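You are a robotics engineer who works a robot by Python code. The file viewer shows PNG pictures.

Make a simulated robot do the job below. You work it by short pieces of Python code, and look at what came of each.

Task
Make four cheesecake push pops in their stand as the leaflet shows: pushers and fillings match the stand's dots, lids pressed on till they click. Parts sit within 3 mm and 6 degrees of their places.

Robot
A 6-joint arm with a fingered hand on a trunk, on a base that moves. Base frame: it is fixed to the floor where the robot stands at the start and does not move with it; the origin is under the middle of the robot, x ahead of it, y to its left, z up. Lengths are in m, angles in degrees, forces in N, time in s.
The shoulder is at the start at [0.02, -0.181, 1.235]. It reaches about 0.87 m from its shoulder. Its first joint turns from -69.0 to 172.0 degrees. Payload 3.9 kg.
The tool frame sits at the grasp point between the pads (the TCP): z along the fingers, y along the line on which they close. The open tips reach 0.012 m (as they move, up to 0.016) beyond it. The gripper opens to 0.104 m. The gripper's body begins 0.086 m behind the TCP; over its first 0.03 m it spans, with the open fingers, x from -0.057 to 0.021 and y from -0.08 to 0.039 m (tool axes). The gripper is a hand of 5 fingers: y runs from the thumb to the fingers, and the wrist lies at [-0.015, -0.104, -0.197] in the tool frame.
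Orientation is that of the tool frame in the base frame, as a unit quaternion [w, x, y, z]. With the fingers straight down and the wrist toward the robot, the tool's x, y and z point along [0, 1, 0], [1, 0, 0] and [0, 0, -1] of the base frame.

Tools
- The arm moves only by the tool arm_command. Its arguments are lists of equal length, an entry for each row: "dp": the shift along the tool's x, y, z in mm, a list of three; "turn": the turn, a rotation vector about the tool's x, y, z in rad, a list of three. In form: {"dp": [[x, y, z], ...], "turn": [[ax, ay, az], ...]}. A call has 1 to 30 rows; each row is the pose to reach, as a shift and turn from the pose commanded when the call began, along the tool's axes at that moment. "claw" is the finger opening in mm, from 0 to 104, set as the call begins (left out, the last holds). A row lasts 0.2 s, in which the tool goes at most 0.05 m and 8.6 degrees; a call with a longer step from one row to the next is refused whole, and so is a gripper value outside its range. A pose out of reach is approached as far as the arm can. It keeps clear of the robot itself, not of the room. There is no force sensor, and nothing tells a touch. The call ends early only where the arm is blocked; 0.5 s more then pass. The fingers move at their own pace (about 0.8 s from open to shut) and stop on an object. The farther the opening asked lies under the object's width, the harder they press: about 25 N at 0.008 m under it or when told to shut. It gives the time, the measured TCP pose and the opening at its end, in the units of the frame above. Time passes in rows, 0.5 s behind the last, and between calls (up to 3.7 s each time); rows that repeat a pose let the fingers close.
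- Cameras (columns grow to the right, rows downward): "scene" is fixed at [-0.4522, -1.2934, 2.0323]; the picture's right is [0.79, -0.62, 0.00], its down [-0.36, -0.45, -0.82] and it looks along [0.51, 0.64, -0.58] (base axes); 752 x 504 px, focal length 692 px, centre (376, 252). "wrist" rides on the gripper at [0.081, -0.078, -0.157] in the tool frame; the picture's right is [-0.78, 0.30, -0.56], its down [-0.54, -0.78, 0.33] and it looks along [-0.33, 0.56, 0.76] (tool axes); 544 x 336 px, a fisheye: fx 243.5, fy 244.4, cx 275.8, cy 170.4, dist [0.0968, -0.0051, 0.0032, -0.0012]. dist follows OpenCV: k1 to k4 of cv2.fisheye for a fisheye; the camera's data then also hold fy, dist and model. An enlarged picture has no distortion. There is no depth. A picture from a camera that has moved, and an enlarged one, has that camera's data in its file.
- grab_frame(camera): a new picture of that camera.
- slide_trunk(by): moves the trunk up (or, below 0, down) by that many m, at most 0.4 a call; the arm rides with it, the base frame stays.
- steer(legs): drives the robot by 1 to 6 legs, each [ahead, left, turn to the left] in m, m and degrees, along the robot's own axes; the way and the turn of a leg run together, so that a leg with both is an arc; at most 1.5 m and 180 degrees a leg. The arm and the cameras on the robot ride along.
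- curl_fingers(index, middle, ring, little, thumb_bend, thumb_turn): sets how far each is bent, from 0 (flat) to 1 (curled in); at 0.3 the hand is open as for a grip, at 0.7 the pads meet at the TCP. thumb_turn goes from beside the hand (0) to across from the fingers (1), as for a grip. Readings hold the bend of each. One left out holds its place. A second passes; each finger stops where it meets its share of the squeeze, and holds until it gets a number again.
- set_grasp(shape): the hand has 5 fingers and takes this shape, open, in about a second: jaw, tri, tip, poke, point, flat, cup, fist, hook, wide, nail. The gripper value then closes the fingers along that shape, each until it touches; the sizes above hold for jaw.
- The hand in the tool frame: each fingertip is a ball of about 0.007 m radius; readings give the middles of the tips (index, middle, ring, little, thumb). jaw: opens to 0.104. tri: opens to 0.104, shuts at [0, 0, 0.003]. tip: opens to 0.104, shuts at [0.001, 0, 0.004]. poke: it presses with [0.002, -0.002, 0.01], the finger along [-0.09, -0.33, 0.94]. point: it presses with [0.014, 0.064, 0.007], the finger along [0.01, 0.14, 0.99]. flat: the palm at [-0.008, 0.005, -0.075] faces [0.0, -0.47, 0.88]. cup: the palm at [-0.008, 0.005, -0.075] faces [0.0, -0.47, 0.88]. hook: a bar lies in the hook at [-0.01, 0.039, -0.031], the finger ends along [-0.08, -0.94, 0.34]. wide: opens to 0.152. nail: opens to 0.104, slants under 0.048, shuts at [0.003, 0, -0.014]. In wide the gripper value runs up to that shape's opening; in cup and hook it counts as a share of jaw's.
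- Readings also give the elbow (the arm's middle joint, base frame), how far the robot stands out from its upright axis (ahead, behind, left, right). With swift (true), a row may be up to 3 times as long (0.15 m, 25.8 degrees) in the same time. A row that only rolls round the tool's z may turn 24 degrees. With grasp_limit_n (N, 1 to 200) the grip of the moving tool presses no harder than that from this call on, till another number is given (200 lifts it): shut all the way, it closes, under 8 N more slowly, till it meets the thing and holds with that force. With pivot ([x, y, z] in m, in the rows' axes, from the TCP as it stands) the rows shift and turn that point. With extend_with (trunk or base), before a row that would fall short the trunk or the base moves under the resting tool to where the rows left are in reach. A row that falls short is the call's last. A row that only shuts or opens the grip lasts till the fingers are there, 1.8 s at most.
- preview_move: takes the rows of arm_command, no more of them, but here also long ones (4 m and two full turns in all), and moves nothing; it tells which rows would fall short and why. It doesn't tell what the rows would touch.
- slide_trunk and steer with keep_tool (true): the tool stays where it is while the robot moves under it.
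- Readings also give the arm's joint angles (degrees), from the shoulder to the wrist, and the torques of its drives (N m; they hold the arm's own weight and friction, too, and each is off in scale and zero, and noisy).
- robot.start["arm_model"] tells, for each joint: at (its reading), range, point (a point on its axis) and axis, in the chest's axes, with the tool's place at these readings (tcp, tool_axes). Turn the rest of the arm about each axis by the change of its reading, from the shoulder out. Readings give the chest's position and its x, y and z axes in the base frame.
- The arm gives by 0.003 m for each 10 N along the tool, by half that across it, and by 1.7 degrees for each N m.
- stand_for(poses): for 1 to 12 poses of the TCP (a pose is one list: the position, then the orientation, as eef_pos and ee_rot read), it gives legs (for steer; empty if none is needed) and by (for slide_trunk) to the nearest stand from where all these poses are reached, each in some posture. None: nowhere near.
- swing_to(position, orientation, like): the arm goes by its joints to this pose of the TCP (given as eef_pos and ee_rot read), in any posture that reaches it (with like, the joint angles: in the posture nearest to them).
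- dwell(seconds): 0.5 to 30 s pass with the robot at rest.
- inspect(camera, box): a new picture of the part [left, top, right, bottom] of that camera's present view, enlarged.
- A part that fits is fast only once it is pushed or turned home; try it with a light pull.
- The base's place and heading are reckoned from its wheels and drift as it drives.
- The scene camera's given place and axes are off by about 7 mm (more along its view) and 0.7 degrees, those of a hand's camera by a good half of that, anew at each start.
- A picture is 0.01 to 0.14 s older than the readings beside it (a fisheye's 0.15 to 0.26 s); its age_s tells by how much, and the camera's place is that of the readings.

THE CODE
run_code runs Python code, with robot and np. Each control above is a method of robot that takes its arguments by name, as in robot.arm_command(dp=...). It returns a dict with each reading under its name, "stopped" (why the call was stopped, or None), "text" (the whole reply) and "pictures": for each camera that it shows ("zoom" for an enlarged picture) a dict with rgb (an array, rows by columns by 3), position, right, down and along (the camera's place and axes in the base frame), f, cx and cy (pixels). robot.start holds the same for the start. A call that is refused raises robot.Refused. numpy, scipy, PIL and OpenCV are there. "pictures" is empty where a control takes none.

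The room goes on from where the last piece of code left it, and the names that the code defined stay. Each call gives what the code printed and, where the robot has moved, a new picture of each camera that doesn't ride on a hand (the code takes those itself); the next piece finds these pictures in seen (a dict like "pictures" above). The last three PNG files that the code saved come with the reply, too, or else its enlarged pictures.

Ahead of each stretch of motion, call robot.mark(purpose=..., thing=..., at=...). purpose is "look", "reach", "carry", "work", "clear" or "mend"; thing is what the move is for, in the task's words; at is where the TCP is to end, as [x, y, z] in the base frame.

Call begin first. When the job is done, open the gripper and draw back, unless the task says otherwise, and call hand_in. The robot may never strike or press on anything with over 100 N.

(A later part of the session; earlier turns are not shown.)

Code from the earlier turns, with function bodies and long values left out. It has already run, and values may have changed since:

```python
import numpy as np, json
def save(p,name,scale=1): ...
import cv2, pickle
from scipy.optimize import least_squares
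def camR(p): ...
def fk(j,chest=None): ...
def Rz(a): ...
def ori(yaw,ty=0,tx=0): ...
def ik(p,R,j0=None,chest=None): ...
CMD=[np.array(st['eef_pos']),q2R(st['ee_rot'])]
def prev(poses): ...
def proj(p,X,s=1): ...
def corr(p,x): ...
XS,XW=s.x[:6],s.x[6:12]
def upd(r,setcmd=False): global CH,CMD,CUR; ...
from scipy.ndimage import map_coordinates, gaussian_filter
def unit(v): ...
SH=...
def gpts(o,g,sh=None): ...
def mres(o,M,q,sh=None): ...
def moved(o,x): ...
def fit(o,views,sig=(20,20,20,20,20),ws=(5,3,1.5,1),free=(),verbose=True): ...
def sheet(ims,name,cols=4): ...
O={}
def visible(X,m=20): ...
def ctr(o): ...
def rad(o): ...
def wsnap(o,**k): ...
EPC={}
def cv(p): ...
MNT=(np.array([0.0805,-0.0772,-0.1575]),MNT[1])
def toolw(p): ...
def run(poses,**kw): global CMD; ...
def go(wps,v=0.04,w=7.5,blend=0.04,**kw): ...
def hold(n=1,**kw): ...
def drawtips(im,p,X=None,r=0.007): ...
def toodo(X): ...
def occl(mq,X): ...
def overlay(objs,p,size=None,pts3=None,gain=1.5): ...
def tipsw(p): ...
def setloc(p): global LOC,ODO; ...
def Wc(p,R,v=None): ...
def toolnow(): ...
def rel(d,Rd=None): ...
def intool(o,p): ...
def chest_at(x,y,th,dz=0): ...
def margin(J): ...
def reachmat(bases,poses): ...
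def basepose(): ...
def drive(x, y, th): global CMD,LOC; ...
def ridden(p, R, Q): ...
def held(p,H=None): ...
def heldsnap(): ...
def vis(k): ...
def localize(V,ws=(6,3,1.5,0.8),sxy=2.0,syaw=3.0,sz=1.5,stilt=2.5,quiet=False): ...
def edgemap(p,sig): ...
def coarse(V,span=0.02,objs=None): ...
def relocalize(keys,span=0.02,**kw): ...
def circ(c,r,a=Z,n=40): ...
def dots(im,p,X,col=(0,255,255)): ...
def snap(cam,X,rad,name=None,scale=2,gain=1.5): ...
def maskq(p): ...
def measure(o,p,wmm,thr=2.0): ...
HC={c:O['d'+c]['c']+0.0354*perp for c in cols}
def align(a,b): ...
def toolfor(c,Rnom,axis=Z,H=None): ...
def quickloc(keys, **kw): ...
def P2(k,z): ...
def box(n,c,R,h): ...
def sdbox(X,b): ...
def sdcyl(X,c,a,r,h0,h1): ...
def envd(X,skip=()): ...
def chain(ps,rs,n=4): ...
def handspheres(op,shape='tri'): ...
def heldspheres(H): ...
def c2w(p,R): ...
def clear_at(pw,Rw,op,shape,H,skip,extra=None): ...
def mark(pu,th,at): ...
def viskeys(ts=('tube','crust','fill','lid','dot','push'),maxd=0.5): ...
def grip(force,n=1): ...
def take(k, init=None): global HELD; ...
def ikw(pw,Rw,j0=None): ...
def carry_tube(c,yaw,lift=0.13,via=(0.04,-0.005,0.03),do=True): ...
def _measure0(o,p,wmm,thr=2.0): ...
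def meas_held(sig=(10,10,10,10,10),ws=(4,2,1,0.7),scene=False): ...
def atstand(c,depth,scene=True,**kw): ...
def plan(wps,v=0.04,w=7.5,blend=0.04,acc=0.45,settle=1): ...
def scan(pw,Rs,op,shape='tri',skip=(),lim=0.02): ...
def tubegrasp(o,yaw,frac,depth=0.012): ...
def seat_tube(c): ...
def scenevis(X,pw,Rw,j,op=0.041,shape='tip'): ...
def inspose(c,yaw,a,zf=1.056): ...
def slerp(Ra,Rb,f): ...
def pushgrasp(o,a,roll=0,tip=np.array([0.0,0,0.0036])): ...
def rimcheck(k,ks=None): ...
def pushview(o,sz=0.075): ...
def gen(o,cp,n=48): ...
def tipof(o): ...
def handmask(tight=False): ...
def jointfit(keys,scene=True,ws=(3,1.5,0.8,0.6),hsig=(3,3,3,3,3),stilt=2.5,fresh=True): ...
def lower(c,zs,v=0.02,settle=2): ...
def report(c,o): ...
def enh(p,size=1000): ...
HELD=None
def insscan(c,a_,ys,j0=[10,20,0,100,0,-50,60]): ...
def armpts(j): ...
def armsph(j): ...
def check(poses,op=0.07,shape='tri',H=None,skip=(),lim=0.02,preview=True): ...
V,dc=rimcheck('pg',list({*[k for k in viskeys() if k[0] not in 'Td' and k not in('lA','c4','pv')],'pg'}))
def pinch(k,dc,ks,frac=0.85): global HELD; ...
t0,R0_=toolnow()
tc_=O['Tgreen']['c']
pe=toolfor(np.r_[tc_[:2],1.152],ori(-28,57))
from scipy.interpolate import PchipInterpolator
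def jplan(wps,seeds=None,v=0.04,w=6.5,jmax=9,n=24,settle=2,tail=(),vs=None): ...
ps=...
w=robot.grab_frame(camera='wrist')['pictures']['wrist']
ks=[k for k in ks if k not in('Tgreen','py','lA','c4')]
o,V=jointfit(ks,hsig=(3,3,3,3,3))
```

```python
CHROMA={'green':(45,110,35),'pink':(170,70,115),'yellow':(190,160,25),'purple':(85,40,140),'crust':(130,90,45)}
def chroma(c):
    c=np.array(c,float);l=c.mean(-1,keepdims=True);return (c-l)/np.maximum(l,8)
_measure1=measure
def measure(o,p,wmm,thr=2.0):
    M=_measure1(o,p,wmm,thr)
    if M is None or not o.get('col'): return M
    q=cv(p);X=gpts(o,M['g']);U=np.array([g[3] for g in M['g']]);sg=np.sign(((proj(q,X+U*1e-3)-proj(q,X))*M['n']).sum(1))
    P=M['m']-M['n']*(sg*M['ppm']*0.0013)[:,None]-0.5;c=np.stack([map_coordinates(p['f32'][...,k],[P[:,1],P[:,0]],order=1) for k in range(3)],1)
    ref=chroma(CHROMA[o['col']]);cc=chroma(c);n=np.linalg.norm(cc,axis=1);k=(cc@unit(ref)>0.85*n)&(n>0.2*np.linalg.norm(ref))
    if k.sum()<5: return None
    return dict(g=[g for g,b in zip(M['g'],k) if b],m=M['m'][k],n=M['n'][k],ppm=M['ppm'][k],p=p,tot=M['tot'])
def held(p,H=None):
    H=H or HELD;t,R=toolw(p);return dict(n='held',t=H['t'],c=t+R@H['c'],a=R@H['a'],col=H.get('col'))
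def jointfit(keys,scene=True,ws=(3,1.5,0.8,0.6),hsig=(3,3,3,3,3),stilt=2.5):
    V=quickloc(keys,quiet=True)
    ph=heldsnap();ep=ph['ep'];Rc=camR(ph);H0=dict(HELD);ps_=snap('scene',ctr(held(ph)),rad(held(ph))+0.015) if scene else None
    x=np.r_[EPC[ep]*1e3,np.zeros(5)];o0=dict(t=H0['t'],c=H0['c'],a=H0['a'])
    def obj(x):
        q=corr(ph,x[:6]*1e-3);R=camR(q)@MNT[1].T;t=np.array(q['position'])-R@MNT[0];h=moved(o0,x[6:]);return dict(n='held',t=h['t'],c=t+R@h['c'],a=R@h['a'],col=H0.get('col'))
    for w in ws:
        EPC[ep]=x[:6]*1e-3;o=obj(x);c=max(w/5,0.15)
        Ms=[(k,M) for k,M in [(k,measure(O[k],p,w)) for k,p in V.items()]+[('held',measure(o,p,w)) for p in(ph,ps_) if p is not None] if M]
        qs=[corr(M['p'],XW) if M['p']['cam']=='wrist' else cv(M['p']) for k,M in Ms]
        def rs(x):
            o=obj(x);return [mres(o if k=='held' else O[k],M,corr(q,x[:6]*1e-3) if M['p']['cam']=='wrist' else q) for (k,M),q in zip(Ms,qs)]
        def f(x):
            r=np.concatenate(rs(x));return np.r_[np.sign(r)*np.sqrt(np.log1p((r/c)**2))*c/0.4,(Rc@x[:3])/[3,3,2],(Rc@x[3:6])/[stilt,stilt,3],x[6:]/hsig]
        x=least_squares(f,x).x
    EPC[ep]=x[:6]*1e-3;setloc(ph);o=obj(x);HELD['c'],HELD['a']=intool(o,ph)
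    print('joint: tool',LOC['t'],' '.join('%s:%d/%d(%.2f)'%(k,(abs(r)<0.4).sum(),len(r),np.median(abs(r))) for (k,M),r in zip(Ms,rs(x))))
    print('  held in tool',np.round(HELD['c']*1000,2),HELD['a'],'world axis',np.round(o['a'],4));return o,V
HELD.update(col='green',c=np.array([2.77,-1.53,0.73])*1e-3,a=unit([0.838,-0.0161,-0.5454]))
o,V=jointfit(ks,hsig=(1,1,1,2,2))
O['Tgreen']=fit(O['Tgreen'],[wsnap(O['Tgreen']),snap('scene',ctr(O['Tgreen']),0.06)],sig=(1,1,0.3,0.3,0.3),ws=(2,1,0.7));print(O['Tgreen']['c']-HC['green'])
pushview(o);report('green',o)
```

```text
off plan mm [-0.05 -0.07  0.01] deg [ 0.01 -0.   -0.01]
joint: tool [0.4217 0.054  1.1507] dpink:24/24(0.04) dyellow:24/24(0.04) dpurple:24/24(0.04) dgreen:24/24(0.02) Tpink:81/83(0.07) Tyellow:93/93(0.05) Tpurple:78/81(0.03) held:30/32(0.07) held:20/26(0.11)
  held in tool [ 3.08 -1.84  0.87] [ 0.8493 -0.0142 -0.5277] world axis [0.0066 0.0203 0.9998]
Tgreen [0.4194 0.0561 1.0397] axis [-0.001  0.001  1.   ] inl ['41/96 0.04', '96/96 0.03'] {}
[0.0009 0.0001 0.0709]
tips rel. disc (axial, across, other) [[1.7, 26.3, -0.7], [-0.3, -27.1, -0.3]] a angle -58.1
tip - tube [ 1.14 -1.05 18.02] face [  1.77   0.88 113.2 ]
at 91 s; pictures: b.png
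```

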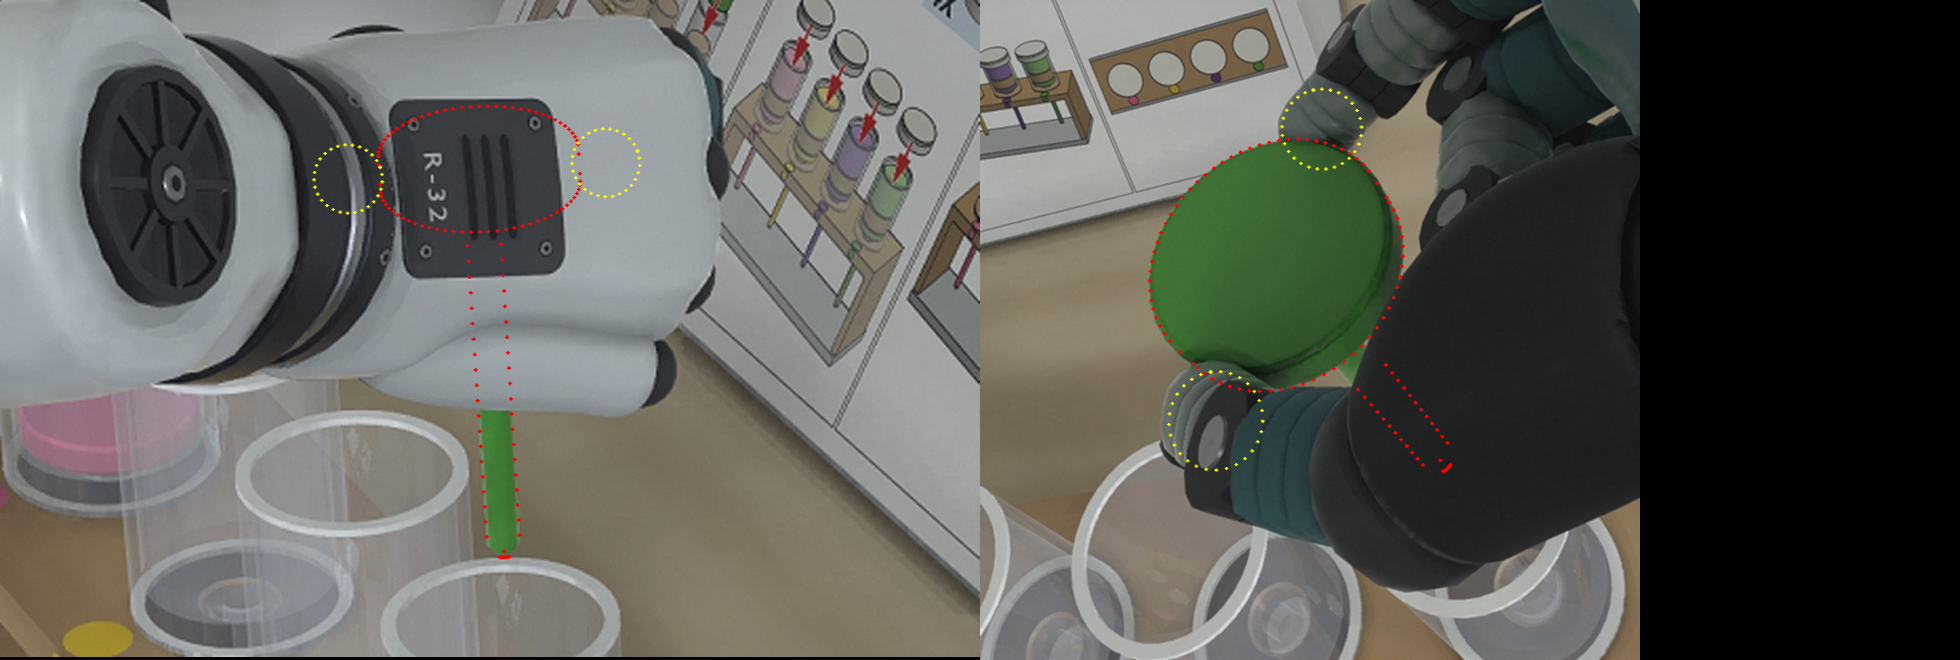

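```python
_gen1=gen
def gen(o,cp,n=48):
    g=_gen1(o,cp,n)
    if o['t']=='push' and o.get('col') and np.linalg.norm(cp-o['c'])<0.3:
        a=o['a'];c=o['c'];sh=SH['push'];d=cp-c;e=unit(d-a*(d@a));s=np.cross(a,e)
        for f in np.arange(0.25,0.8,0.0125):
            for sg in(-1,1):
                P=c-a*f*sh['L']+sg*s*sh['rs'];c2=c-a*sh['h'];q2=P+(cp-P)*((c2-P)@a)/((cp-P)@a);r=np.linalg.norm(q2-c2)
                if sh['r']+0.0008<r<sh['r']+0.007: g.append(('rs',0,f,sg*s,a,'near'))
    return g
def measure(o,p,wmm,thr=2.0):
    M=_measure0(o,p,wmm,thr)
    if M is None: return M
    X=gpts(o,M['g']);k=np.ones(len(X),bool);near=np.array([g[5]=='near' for g in M['g']])
    if 'mask' in p and not o.get('nomask'): k&=~occl(maskq(p),X)|near
    if o.get('col'):
        q=cv(p);U=np.array([g[3] for g in M['g']]);sg=np.sign(((proj(q,X+U*1e-3)-proj(q,X))*M['n']).sum(1))
        def colat(mm):
            P=M['m']+M['n']*(sg*M['ppm']*mm*1e-3)[:,None]-0.5;return np.stack([map_coordinates(p['f32'][...,j],[P[:,1],P[:,0]],order=1) for j in range(3)],1)
        ref=chroma(CHROMA[o['col']]);ci=chroma(colat(-0.7));n=np.linalg.norm(ci,axis=1);k&=(ci@unit(ref)>0.85*n)&(n>0.25*np.linalg.norm(ref))
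        co=colat(0.9);k&=~(near&((co.mean(1)<38)|(chroma(co)@unit(ref)>0.6*n)))
    if k.sum()<5: return None
    return dict(g=[g for g,b in zip(M['g'],k) if b],m=M['m'][k],n=M['n'][k],ppm=M['ppm'][k],p=p,tot=M['tot'])
def detail(o):
    p1=snap('scene',tipof(o),0.012);p2=snap('wrist',o['c']-o['a']*0.04,0.016);ims=[]
    for p in(p1,p2):
        im=overlay([o],p,800,gain=1.8);M=measure(o,p,1.5);s=im.shape[1]/p['rgb'].shape[1]
        if M:
            for u in M['m']*s: cv2.circle(im,(int(u[0]),int(u[1])),2,(0,255,255),-1)
        ims.append(im)
    sheet(ims,'a.png',2)
HELD.update(c=np.array([2.77,-1.53,0.73])*1e-3,a=unit([0.83,-0.0161,-0.555]))
o,V=jointfit(ks,hsig=(1,1,1,2,2),ws=(1.5,0.8,0.6));report('green',o);detail(o)
```

```text
off plan mm [0.   0.01 0.07] deg [-0.01  0.01 -0.  ]
joint: tool [0.4217 0.054  1.1507] dpink:24/24(0.03) dyellow:24/24(0.04) dpurple:24/24(0.04) dgreen:24/24(0.02) Tpink:77/81(0.07) Tyellow:93/93(0.05) Tpurple:79/81(0.03) held:35/36(0.06) held:21/26(0.09)
  held in tool [ 2.99 -1.77  1.14] [ 0.848  -0.0134 -0.5298] world axis [0.0061 0.0177 0.9998]
tip - tube [ 1.34 -0.69 17.78] face [  1.92   0.99 112.97]
at 91 s; pictures: a.png
```

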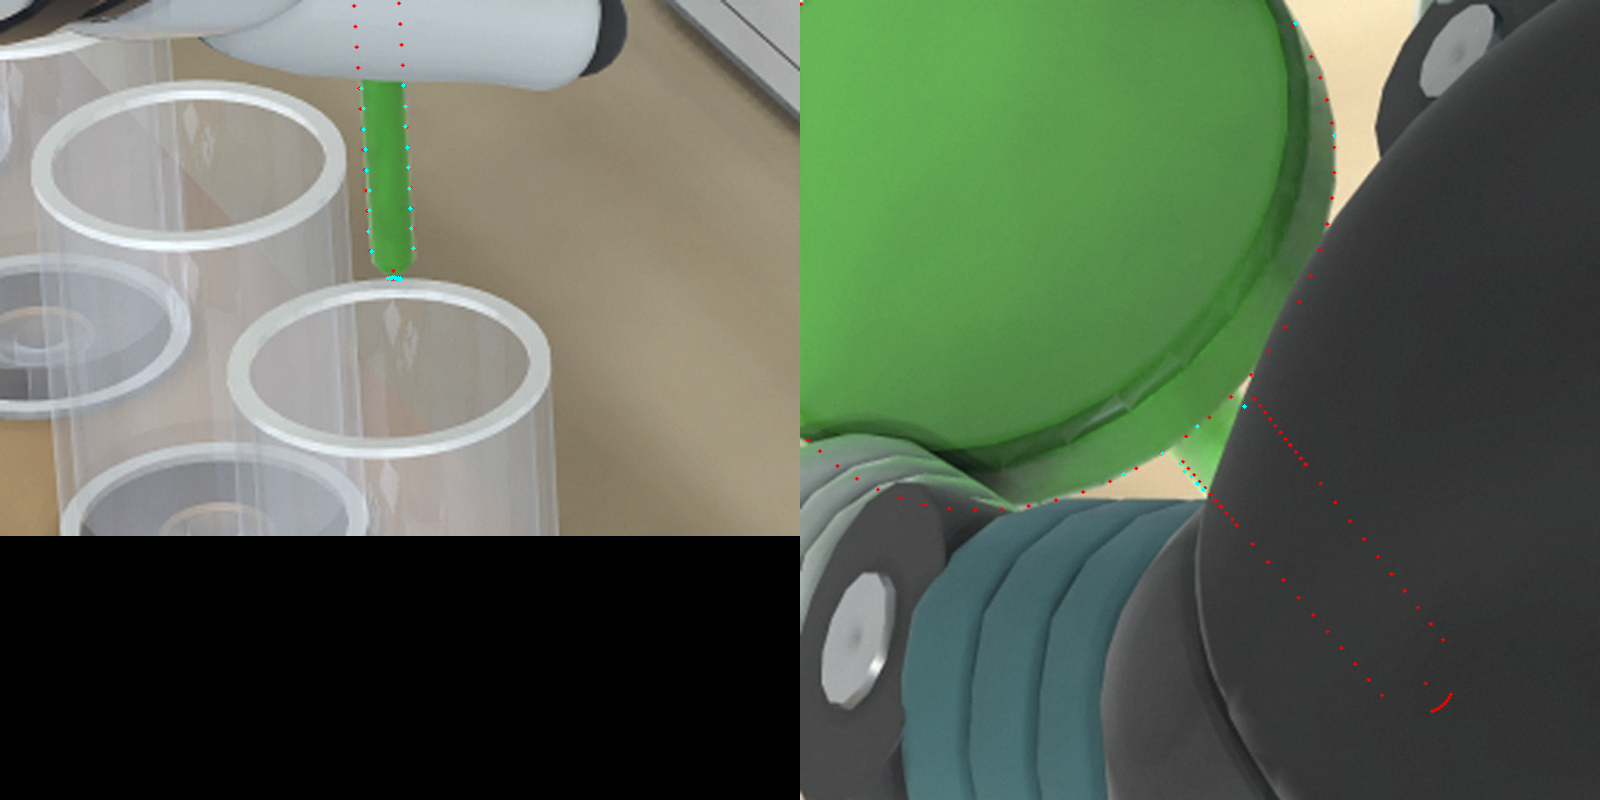

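```python
HELD['a']=unit([0.843,-0.0134,-0.537])
lower('green',[1.135,1.074],0.02)
ks=[k for k in viskeys(maxd=0.5) if k not in('py','lA','c4')];print(ks)
o,V=jointfit(ks,hsig=(1,1,1,1,1),ws=(2,1,0.6));report('green',o);detail(o)
```

```text
!! time_s: 92.2
eef_pos: [0.4156, 0.0628, 1.1242]
ee_rot: [-0.254, 0.751, 0.454, 0.407]
opening: 0.0371
shape: tip
bend: [0.57, 1.0, 1.0, 1.0, 0.55, 1.0]
fingertips: [[-0.0009, 0.0245, 0.0042], [-0.0093, -0.0033, -0.0585], [-0.0249, -0.0047, -0.0649], [-0.037, -0.0058, -0.07], [-0.0001, -0.0289, 0.0032]]
joint angles: [1.8, -1.9, 0.0, 130.8, -32.7, -74.8, 93.7]
joint torques: [7.91, -0.27, 1.8, 6.8, -0.7, 1.29, 0.06]
elbow: [0.0688, -0.1932, 1.0124]
out of reach, approached as far as the arm can: row 3 (row 3: the arm would meet the robot's body; short by 0.013 m and 0.0 degrees)
joints allow a turn about the tool's z of: [40.0, -100.0]
trunk travel left (down, up): [-0.446, 0.011]
robot x, y, heading: [-0.0996, -0.1348, 55.3]
stands out: [0.475, 0.314, 0.284, 0.365]
chest position: [-0.1148, -0.1631, 1.3428]
chest axes: [[0.5681, 0.8229, -0.0005], [-0.8229, 0.5681, 0.002], [0.002, -0.0008, 1.0]]
['c3', 'dpink', 'dyellow', 'dpurple', 'dgreen', 'Tpink', 'Tyellow', 'Tpurple']
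  off plan mm [-0.51  2.3   1.03] deg [-0.29 -0.15  0.09]
joint: tool [0.4195 0.0523 1.1264] dpink:24/24(0.04) dyellow:24/24(0.04) dpurple:24/24(0.05) dgreen:24/24(0.04) Tpink:79/81(0.07) Tyellow:94/94(0.04) Tpurple:74/75(0.04) held:33/36(0.11) held:17/23(0.15)
  held in tool [ 2.94 -1.73  1.52] [ 0.8532 -0.0096 -0.5215] world axis [0.0106 0.0177 0.9998]
tip - tube [-1.15 -2.16 -6.8 ] face [-0.14 -0.48 88.38]
at 92 s; pictures: scene, a.png
```

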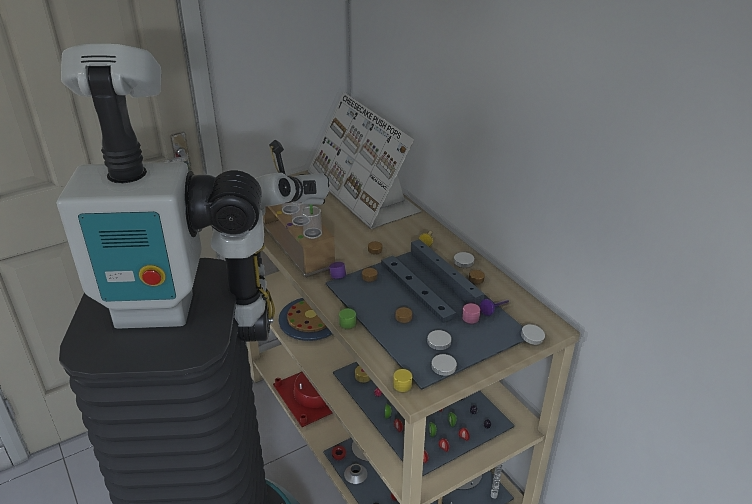

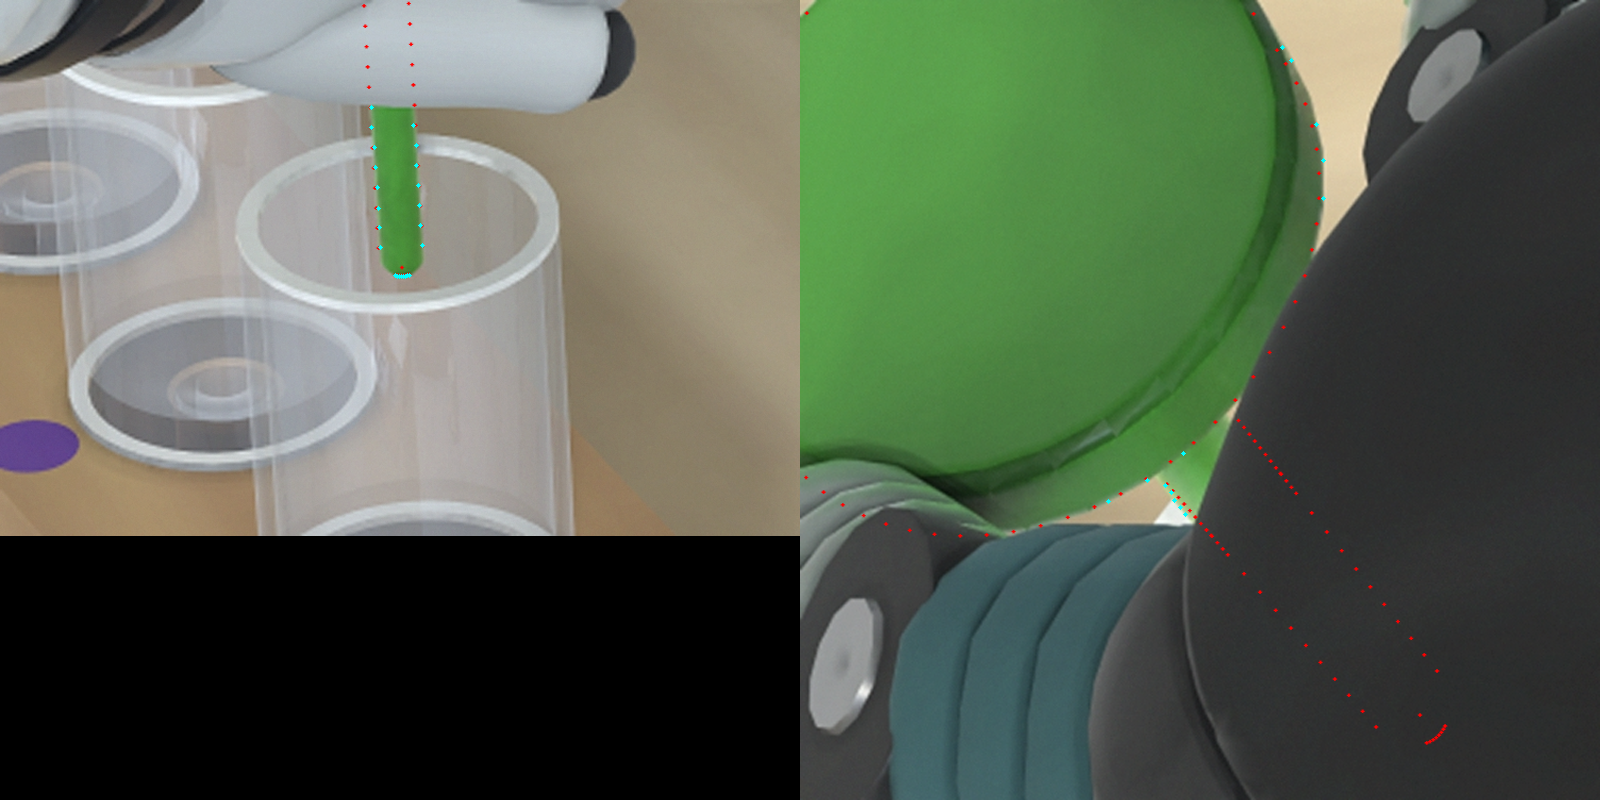

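```python
tc_=O['Tgreen']['c'];Rn=toolnow()[1]
for dy in(8,14,20,26,32,40):
    Rq=Rz(dy)@Rn;ps=plan([Wc(*toolfor(np.r_[tc_[:2],1.11],Rz(dy*0.7)@Rn)),Wc(*toolfor(np.r_[tc_[:2],1.085],Rq)),Wc(*toolfor(np.r_[tc_[:2],1.050],Rq))],v=0.012,settle=0)
    print(dy);check(ps,0.041,'tip',lim=0.012)
    p_,R=toolfor(np.r_[tc_[:2],1.074],Rq);j,e=ikw(p_,R);print('   vis',scenevis([np.r_[tc_[:2],z] for z in(0.972,0.98,1.0,1.02)],p_,R,j))
```

```text
8
rows 8 ik err 0.0 margin 13 max step [3. 4. 2. 4. 3. 2.] end [-10.   7. 124. -26. -56. 104.]
  near: {'Tgreen': '-1mm thumb r7'}
   every row is in reach
   vis [ 18.  12.  -2. -13.]
14
rows 8 ik err 0.0 margin 12 max step [4. 7. 2. 8. 4. 3.] end [-12.  13. 125. -18. -54. 103.]
  near: {'Tgreen': '-1mm thumb r7'}
   every row is in reach
   vis [ 11.   7.  -7. -18.]
20
rows 8 ik err 0.0 margin 11 max step [ 5.  9.  2. 10.  5.  3.] end [-14.  21. 125. -10. -51. 103.]
  near: {'Tgreen': '-1mm thumb r7'}
   every row is in reach
   vis [ -1.  -6. -19. -29.]
26
rows 9 ik err 0.0 margin 11 max step [ 5. 11.  2. 10.  6.  5.] end [-17.  28. 125.  -3. -46. 104.]
  near: {'Tgreen': '-1mm thumb r8'}
   every row is in reach
   vis [ -5. -10. -24. -38.]
32
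rows 10 ik err 0.0 margin 10 max step [ 5. 11.  2.  9.  8.  6.] end [-18.  36. 124.   4. -41. 104.]
  near: {'Tgreen': '-1mm thumb r9'}
   every row is in reach
   vis [-17. -19. -34. -37.]
40
rows 10 ik err 0.0 margin 10 max step [ 6. 13.  3. 10. 11.  7.] end [-20.  45. 122.  14. -32. 101.]
  near: {'Tgreen': '-1mm thumb r9'}
   every row is in reach
   vis [-37. -36. -23. -12.]
at 92 s; pictures: scene
```

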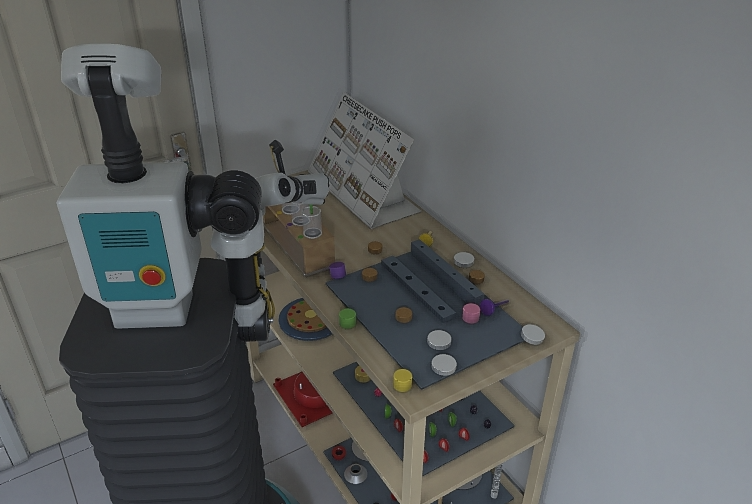

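```python
Rq=Rz(13)@Rn
ps=plan([Wc(*toolfor(np.r_[tc_[:2],1.112],Rz(9)@Rn)),Wc(*toolfor(np.r_[tc_[:2],1.092],Rq)),Wc(*toolfor(np.r_[tc_[:2],1.074],Rq))],v=0.014,settle=2);check(ps,0.041,'tip',lim=0.012);run(ps)
ks=[k for k in viskeys(maxd=0.5) if k not in('py','lA','c4')];print(ks)
o,V=jointfit(ks,hsig=(1,1,1,1,1),ws=(2,1,0.6));report('green',o);detail(o)
```

```text
rows 8 ik err 0.0 margin 12 max step [4. 7. 1. 8. 4. 3.] end [-10.  13. 128. -17. -60. 102.]
  near: {}
   every row is in reach
t 93.9 tcp [0.4176 0.0608 1.0703] err mm [ 1.1 -2.6  0.2] deg [-0.18  0.01  0.4 ] open 0.0371 J [-10.3, 14.2, 0.0, 128.6, -16.3, -59.9, 101.6] stopped None
['dpink', 'dyellow', 'dpurple', 'dgreen', 'Tpink', 'Tyellow', 'Tpurple']
  off plan mm [ 0.88 -1.33 -1.07] deg [-0.1   0.06  0.35]
joint: tool [0.4212 0.0516 1.0712] dpink:24/24(0.02) dyellow:24/24(0.04) dpurple:24/24(0.03) dgreen:24/24(0.08) Tpink:75/78(0.07) Tyellow:94/94(0.04) Tpurple:80/81(0.03) held:34/36(0.06)
  held in tool [ 3.12 -1.76  1.09] [ 0.8514 -0.0069 -0.5245] world axis [ 0.0024 -0.0023  1.    ]
tip - tube [  0.53  -1.37 -61.56] face [ 0.75 -1.59 33.64]
at 94 s; pictures: scene, a.png
```

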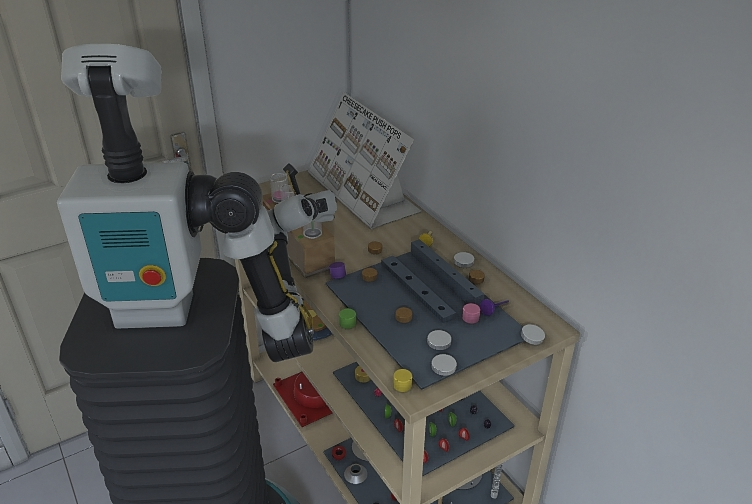

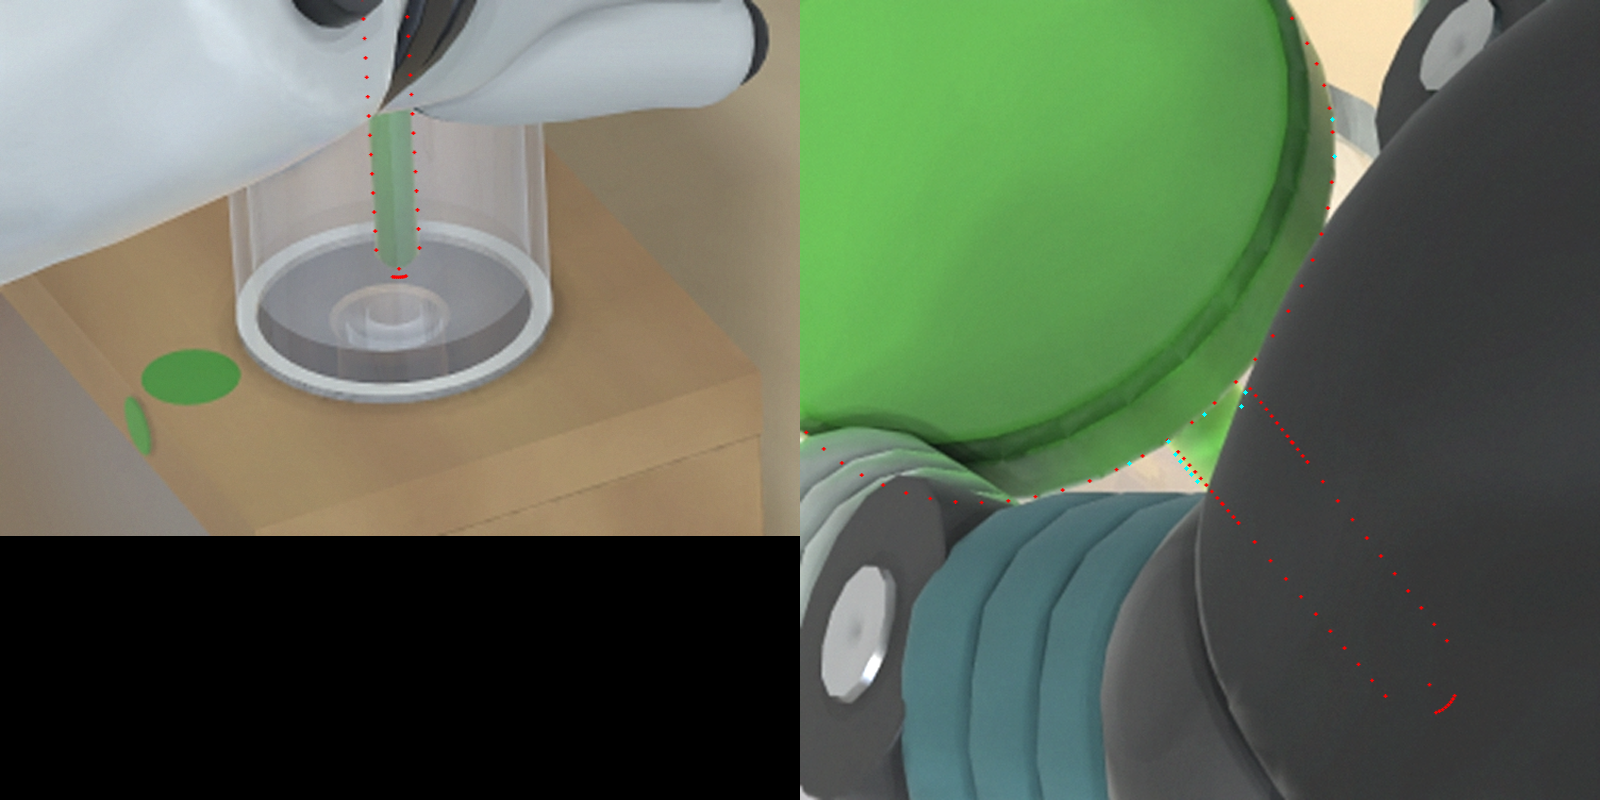

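```python
import re
def measure(o,p,wmm,thr=2.0):
    M=_measure0(o,p,wmm,thr*(0.5 if o.get('col') else 1))
    if M is None: return M
    X=gpts(o,M['g']);k=np.ones(len(X),bool);near=np.array([g[5]=='near' for g in M['g']])
    if 'mask' in p and not o.get('nomask'): k&=~occl(maskq(p),X)|near
    if o.get('col'):
        q=cv(p);U=np.array([g[3] for g in M['g']]);sg=np.sign(((proj(q,X+U*1e-3)-proj(q,X))*M['n']).sum(1))
        def colat(mm):
            P=M['m']+M['n']*(sg*M['ppm']*mm*1e-3)[:,None]-0.5;return np.stack([map_coordinates(p['f32'][...,j],[P[:,1],P[:,0]],order=1) for j in range(3)],1)
        ref=chroma(CHROMA[o['col']]);u=unit(ref);ci=chroma(colat(-0.8));n=np.linalg.norm(ci,axis=1);co=colat(0.9)
        k&=(ci@u>0.75*n)&(n>0.07)&((ci-chroma(co))@u>0.05)
        k&=~(near&(co.mean(1)<45))
    if k.sum()<5: return None
    return dict(g=[g for g,b in zip(M['g'],k) if b],m=M['m'][k],n=M['n'][k],ppm=M['ppm'][k],p=p,tot=M['tot'])
HELD['a']=unit([0.838,-0.01,-0.545])
o,V=jointfit(ks,hsig=(1,1,1,2,2),ws=(2,1,0.6));report('green',o);detail(o)
```

```text
off plan mm [-0.02 -0.04 -0.02] deg [ 0.01  0.02 -0.  ]
joint: tool [0.4212 0.0516 1.0712] dpink:24/24(0.03) dyellow:24/24(0.03) dpurple:24/24(0.04) dgreen:24/24(0.05) Tpink:76/78(0.06) Tyellow:93/93(0.03) Tpurple:77/81(0.03) held:33/36(0.10) held:20/22(0.09)
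  held in tool [ 2.97 -2.15  0.33] [ 0.8349 -0.021  -0.55  ] world axis [-0.0189 -0.0281  0.9994]
tip - tube [  1.95   0.43 -61.25] face [ 0.15 -2.24 33.9 ]
at 94 s; pictures: a.png
```

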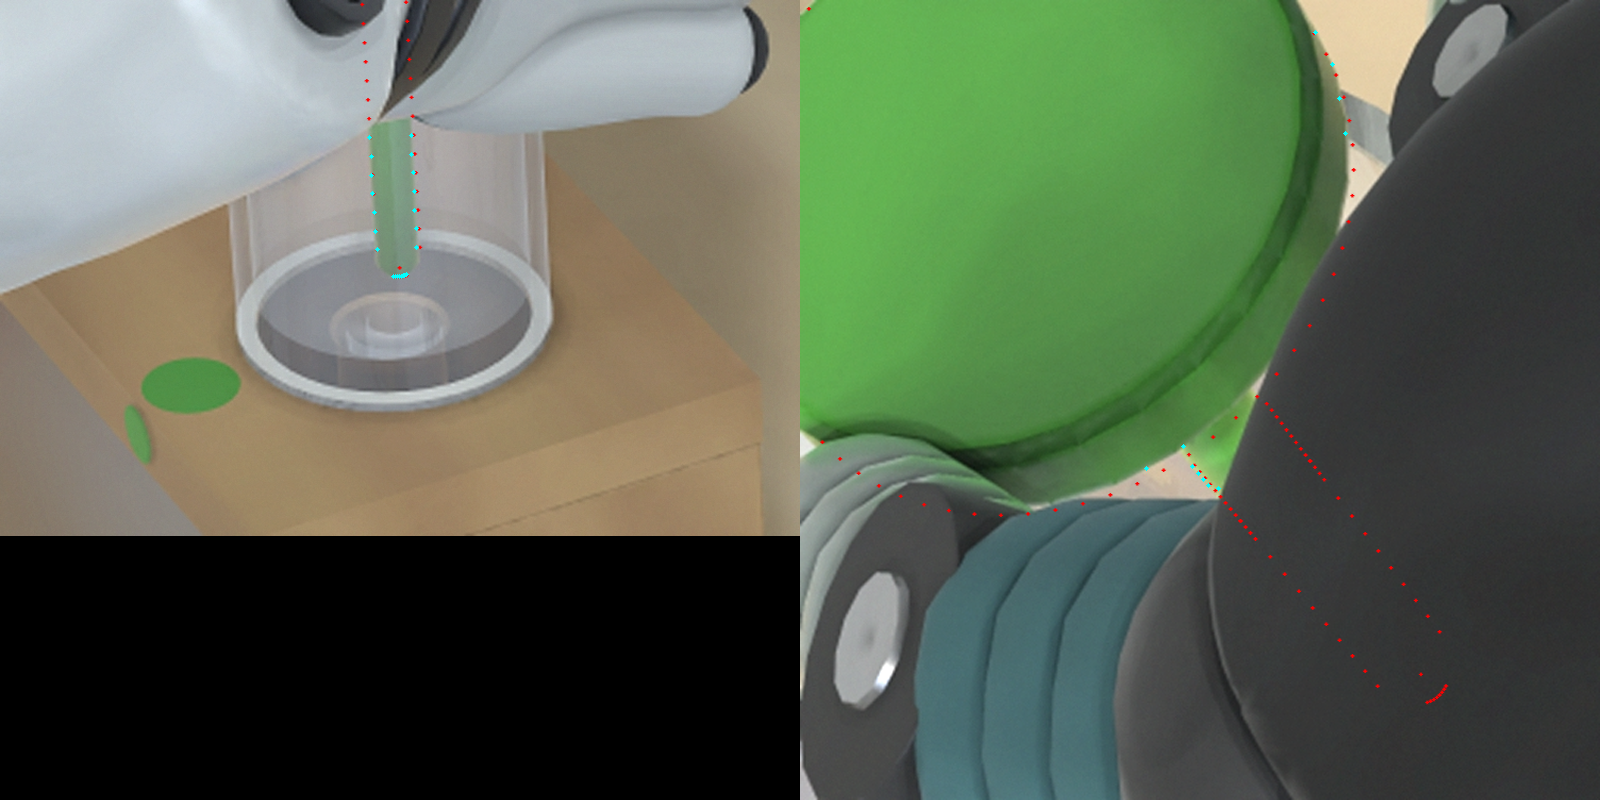

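```python
HELD['a']=unit([0.839,-0.017,-0.544]);HELD['c']=np.array([3.0,-2.0,0.55])*1e-3
def feed(c,zs):
    tc_=O['T'+c]['c'];Rn=toolnow()[1];ps=[Wc(*toolfor(np.r_[tc_[:2],z],Rn)) for z in zs];print(prev(ps).split('\n')[0]);run(ps)
feed('green',[1.072,1.069,1.066,1.063,1.063,1.063])
o,V=jointfit(ks,hsig=(1.5,1.5,1.5,1,1),ws=(2,1,0.6));report('green',o);detail(o)
```

```text
every row is in reach
t 95.4 tcp [0.4168 0.0639 1.0608] err mm [ 0.7 -1.6  1.1] deg [0.14 0.09 0.34] open 0.0374 J [-9.9, 12.9, 0.0, 127.5, -16.3, -60.2, 100.2] stopped None
  off plan mm [-1.1   0.18  1.11] deg [0.26 0.01 0.01]
joint: tool [0.4197 0.0538 1.0619] dpink:24/24(0.04) dyellow:24/24(0.03) dpurple:24/24(0.01) dgreen:24/24(0.10) Tpink:73/78(0.04) Tyellow:92/94(0.03) Tpurple:78/81(0.04) held:32/35(0.08) held:22/24(0.14)
  held in tool [ 4.63 -1.89 -0.22] [ 0.8369 -0.0033 -0.5474] world axis [ 0.0123 -0.0119  0.9999]
tip - tube [ -2.11   1.5  -68.91] face [-0.94  0.36 26.27]
at 95 s; pictures: scene, a.png
```

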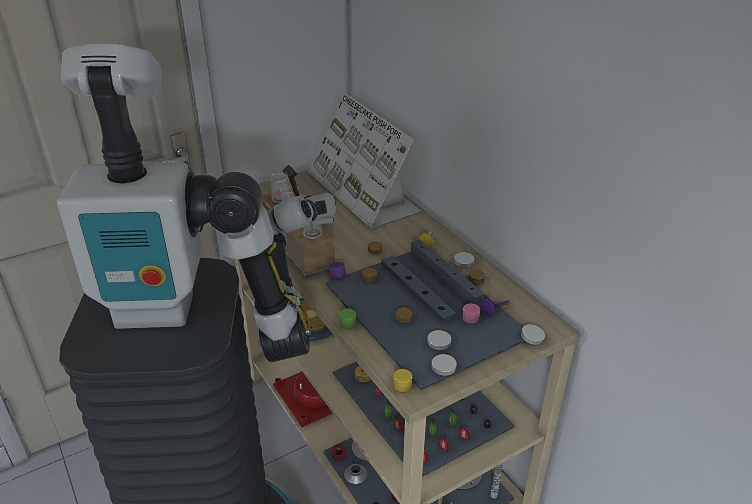

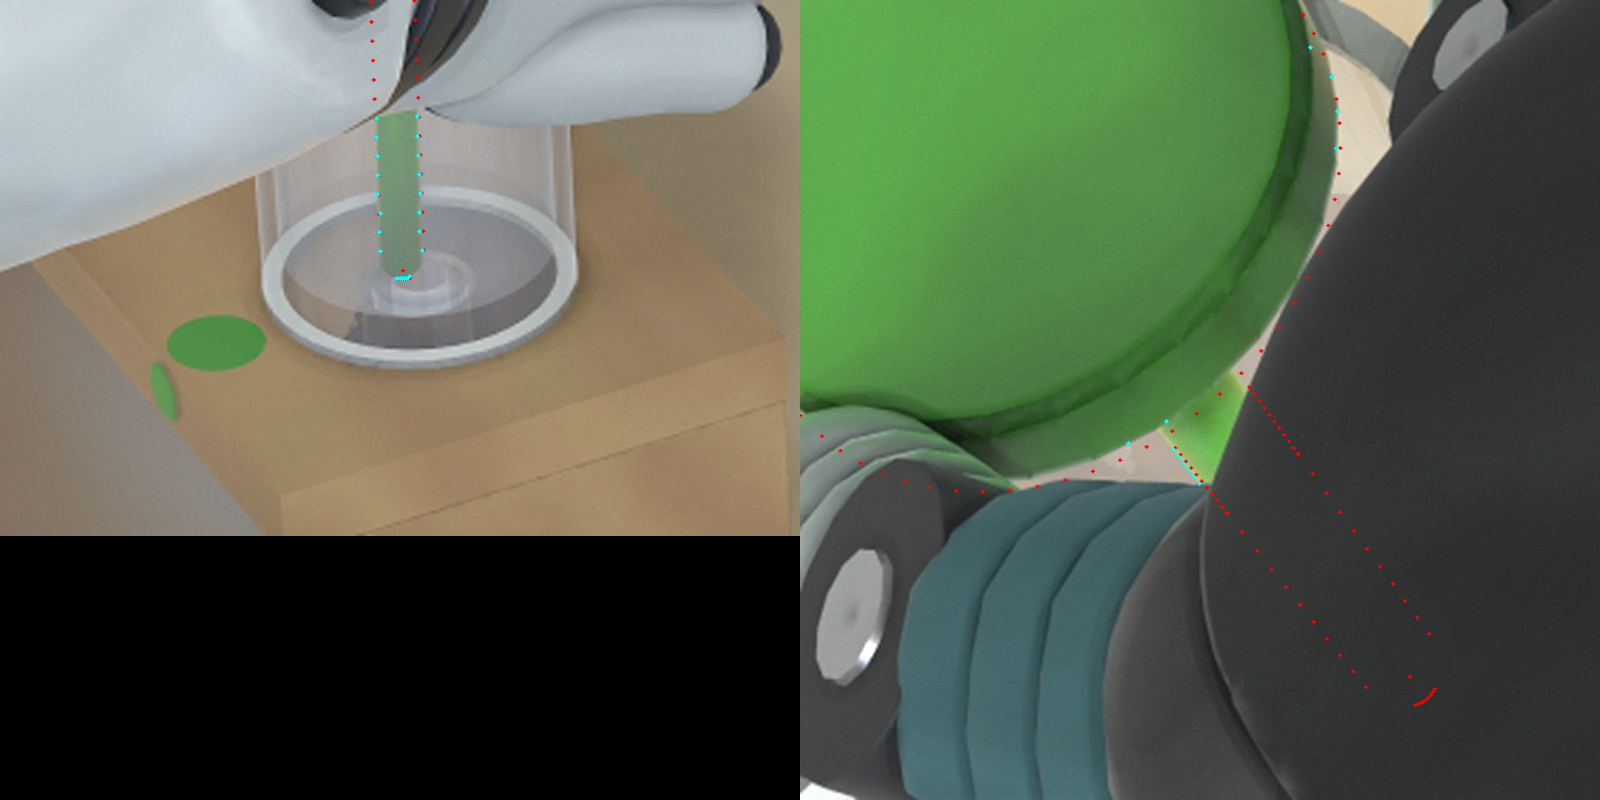

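```python
robot.mark(purpose='mend',thing='green pusher into the bore',at=[float(v) for v in toodo(np.r_[tc_[:2],1.055])])
t0,R0_=toolnow();s_=np.array([0.0014,-0.001,0])
run([Wc(t0+s_*0.6+[0,0,0.0025],R0_),Wc(t0+s_+[0,0,0.0025],R0_),Wc(t0+s_+[0,0,0.0015],R0_),Wc(t0+s_+[0,0,0.0015],R0_)])
o,V=jointfit(ks,hsig=(1.5,1.5,1.5,1,1),ws=(2,1,0.6));report('green',o);detail(o)
```

```text
t 96.3 tcp [0.4186 0.063  1.0621] err mm [ 1.1 -1.5  0.9] deg [0.16 0.48 0.45] open 0.0368 J [-9.8, 13.6, 0.0, 127.6, -15.9, -60.7, 100.5] stopped None
  off plan mm [ 0.26  0.47 -0.92] deg [-0.09  0.25 -0.01]
joint: tool [0.4213 0.0533 1.0625] dpink:24/24(0.04) dyellow:24/24(0.04) dpurple:24/24(0.04) dgreen:24/24(0.05) Tpink:79/80(0.06) Tyellow:92/93(0.04) Tpurple:80/80(0.02) held:33/35(0.09) held:13/18(0.31)
  held in tool [ 2.96 -2.1   0.39] [ 0.8458 -0.0286 -0.5327] world axis [-0.0035  0.0129  0.9999]
tip - tube [  0.74  -1.72 -70.05] face [ 0.4  -0.49 25.14]
at 96 s; pictures: scene, a.png
```

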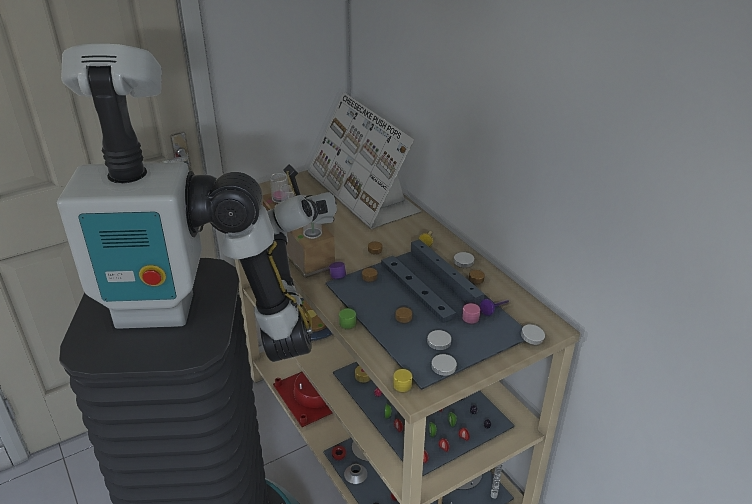

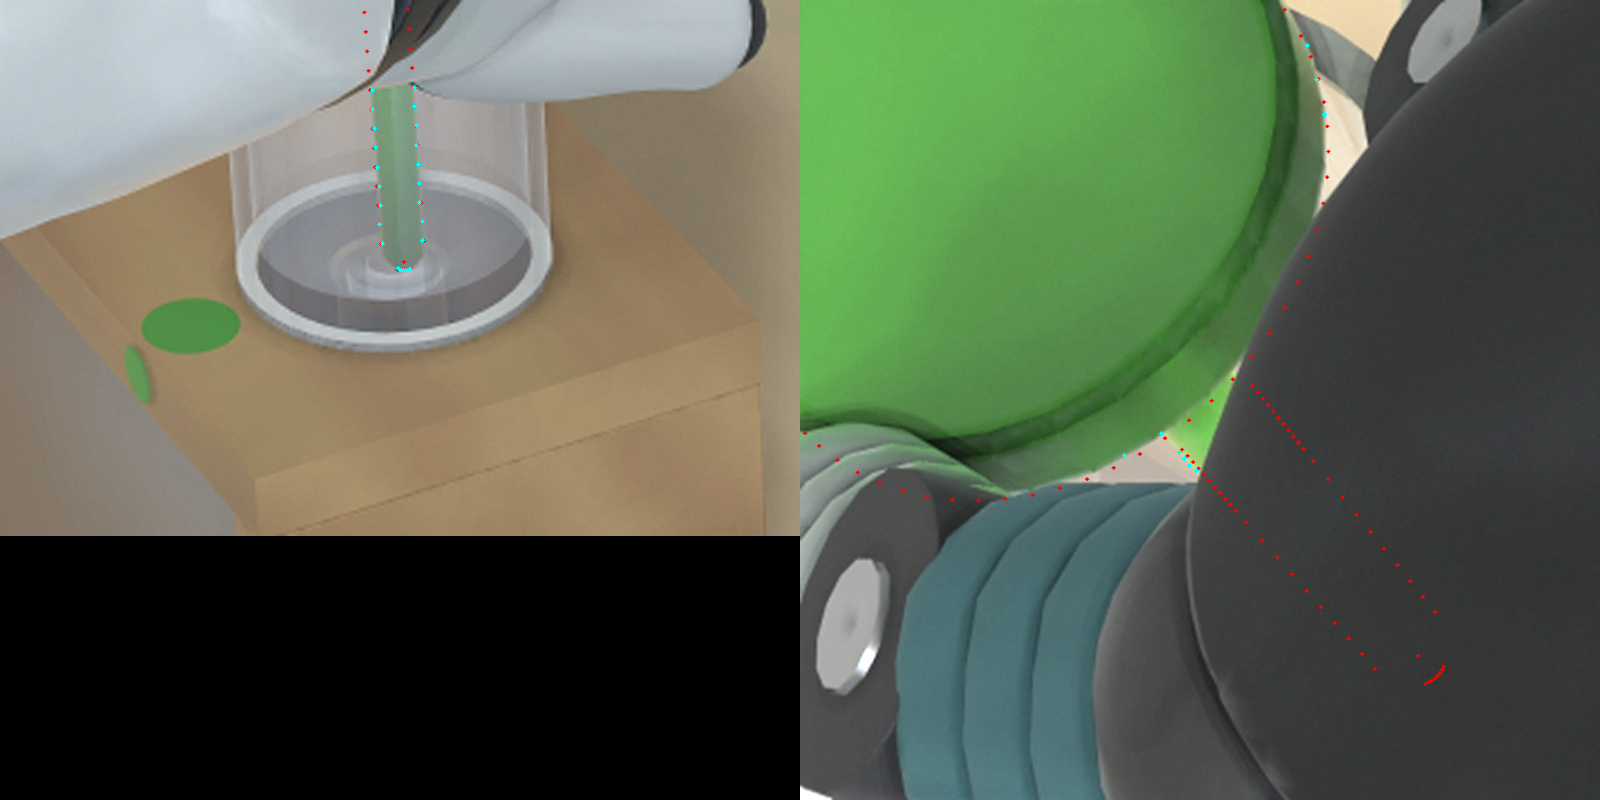

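```python
mark('carry','green pusher into its tube',np.r_[tc_[:2],1.055])
t0,R0_=toolnow();s_=np.array([-0.0003,0.0004,0])
run([Wc(t0+s_-[0,0,d],R0_) for d in(0.002,0.005,0.008,0.009,0.009,0.009)])
o,V=jointfit(ks,hsig=(1.5,1.5,1.5,1,1),ws=(2,1,0.6));report('green',o);detail(o)
```

```text
t 97.6 tcp [0.4175 0.064  1.051 ] err mm [ 0.3 -0.9 -1.2] deg [-0.07  0.43  0.6 ] open 0.0379 J [-10.4, 12.7, 0.0, 126.3, -16.8, -58.7, 100.7] stopped None
  off plan mm [-0.23  0.47 -0.41] deg [-0.01 -0.04  0.01]
joint: tool [0.4208 0.0541 1.0531] dpink:24/24(0.04) dyellow:24/24(0.04) dpurple:24/24(0.03) dgreen:21/21(0.07) Tpink:77/78(0.07) Tyellow:89/94(0.07) Tpurple:79/80(0.03) held:31/33(0.05) held:8/12(0.21)
  held in tool [ 3.49 -2.31 -0.06] [ 0.8447 -0.0156 -0.535 ] world axis [0.0076 0.0072 0.9999]
tip - tube [ -1.09  -0.34 -78.78] face [-0.37  0.35 16.42]
at 98 s; pictures: scene, a.png
```

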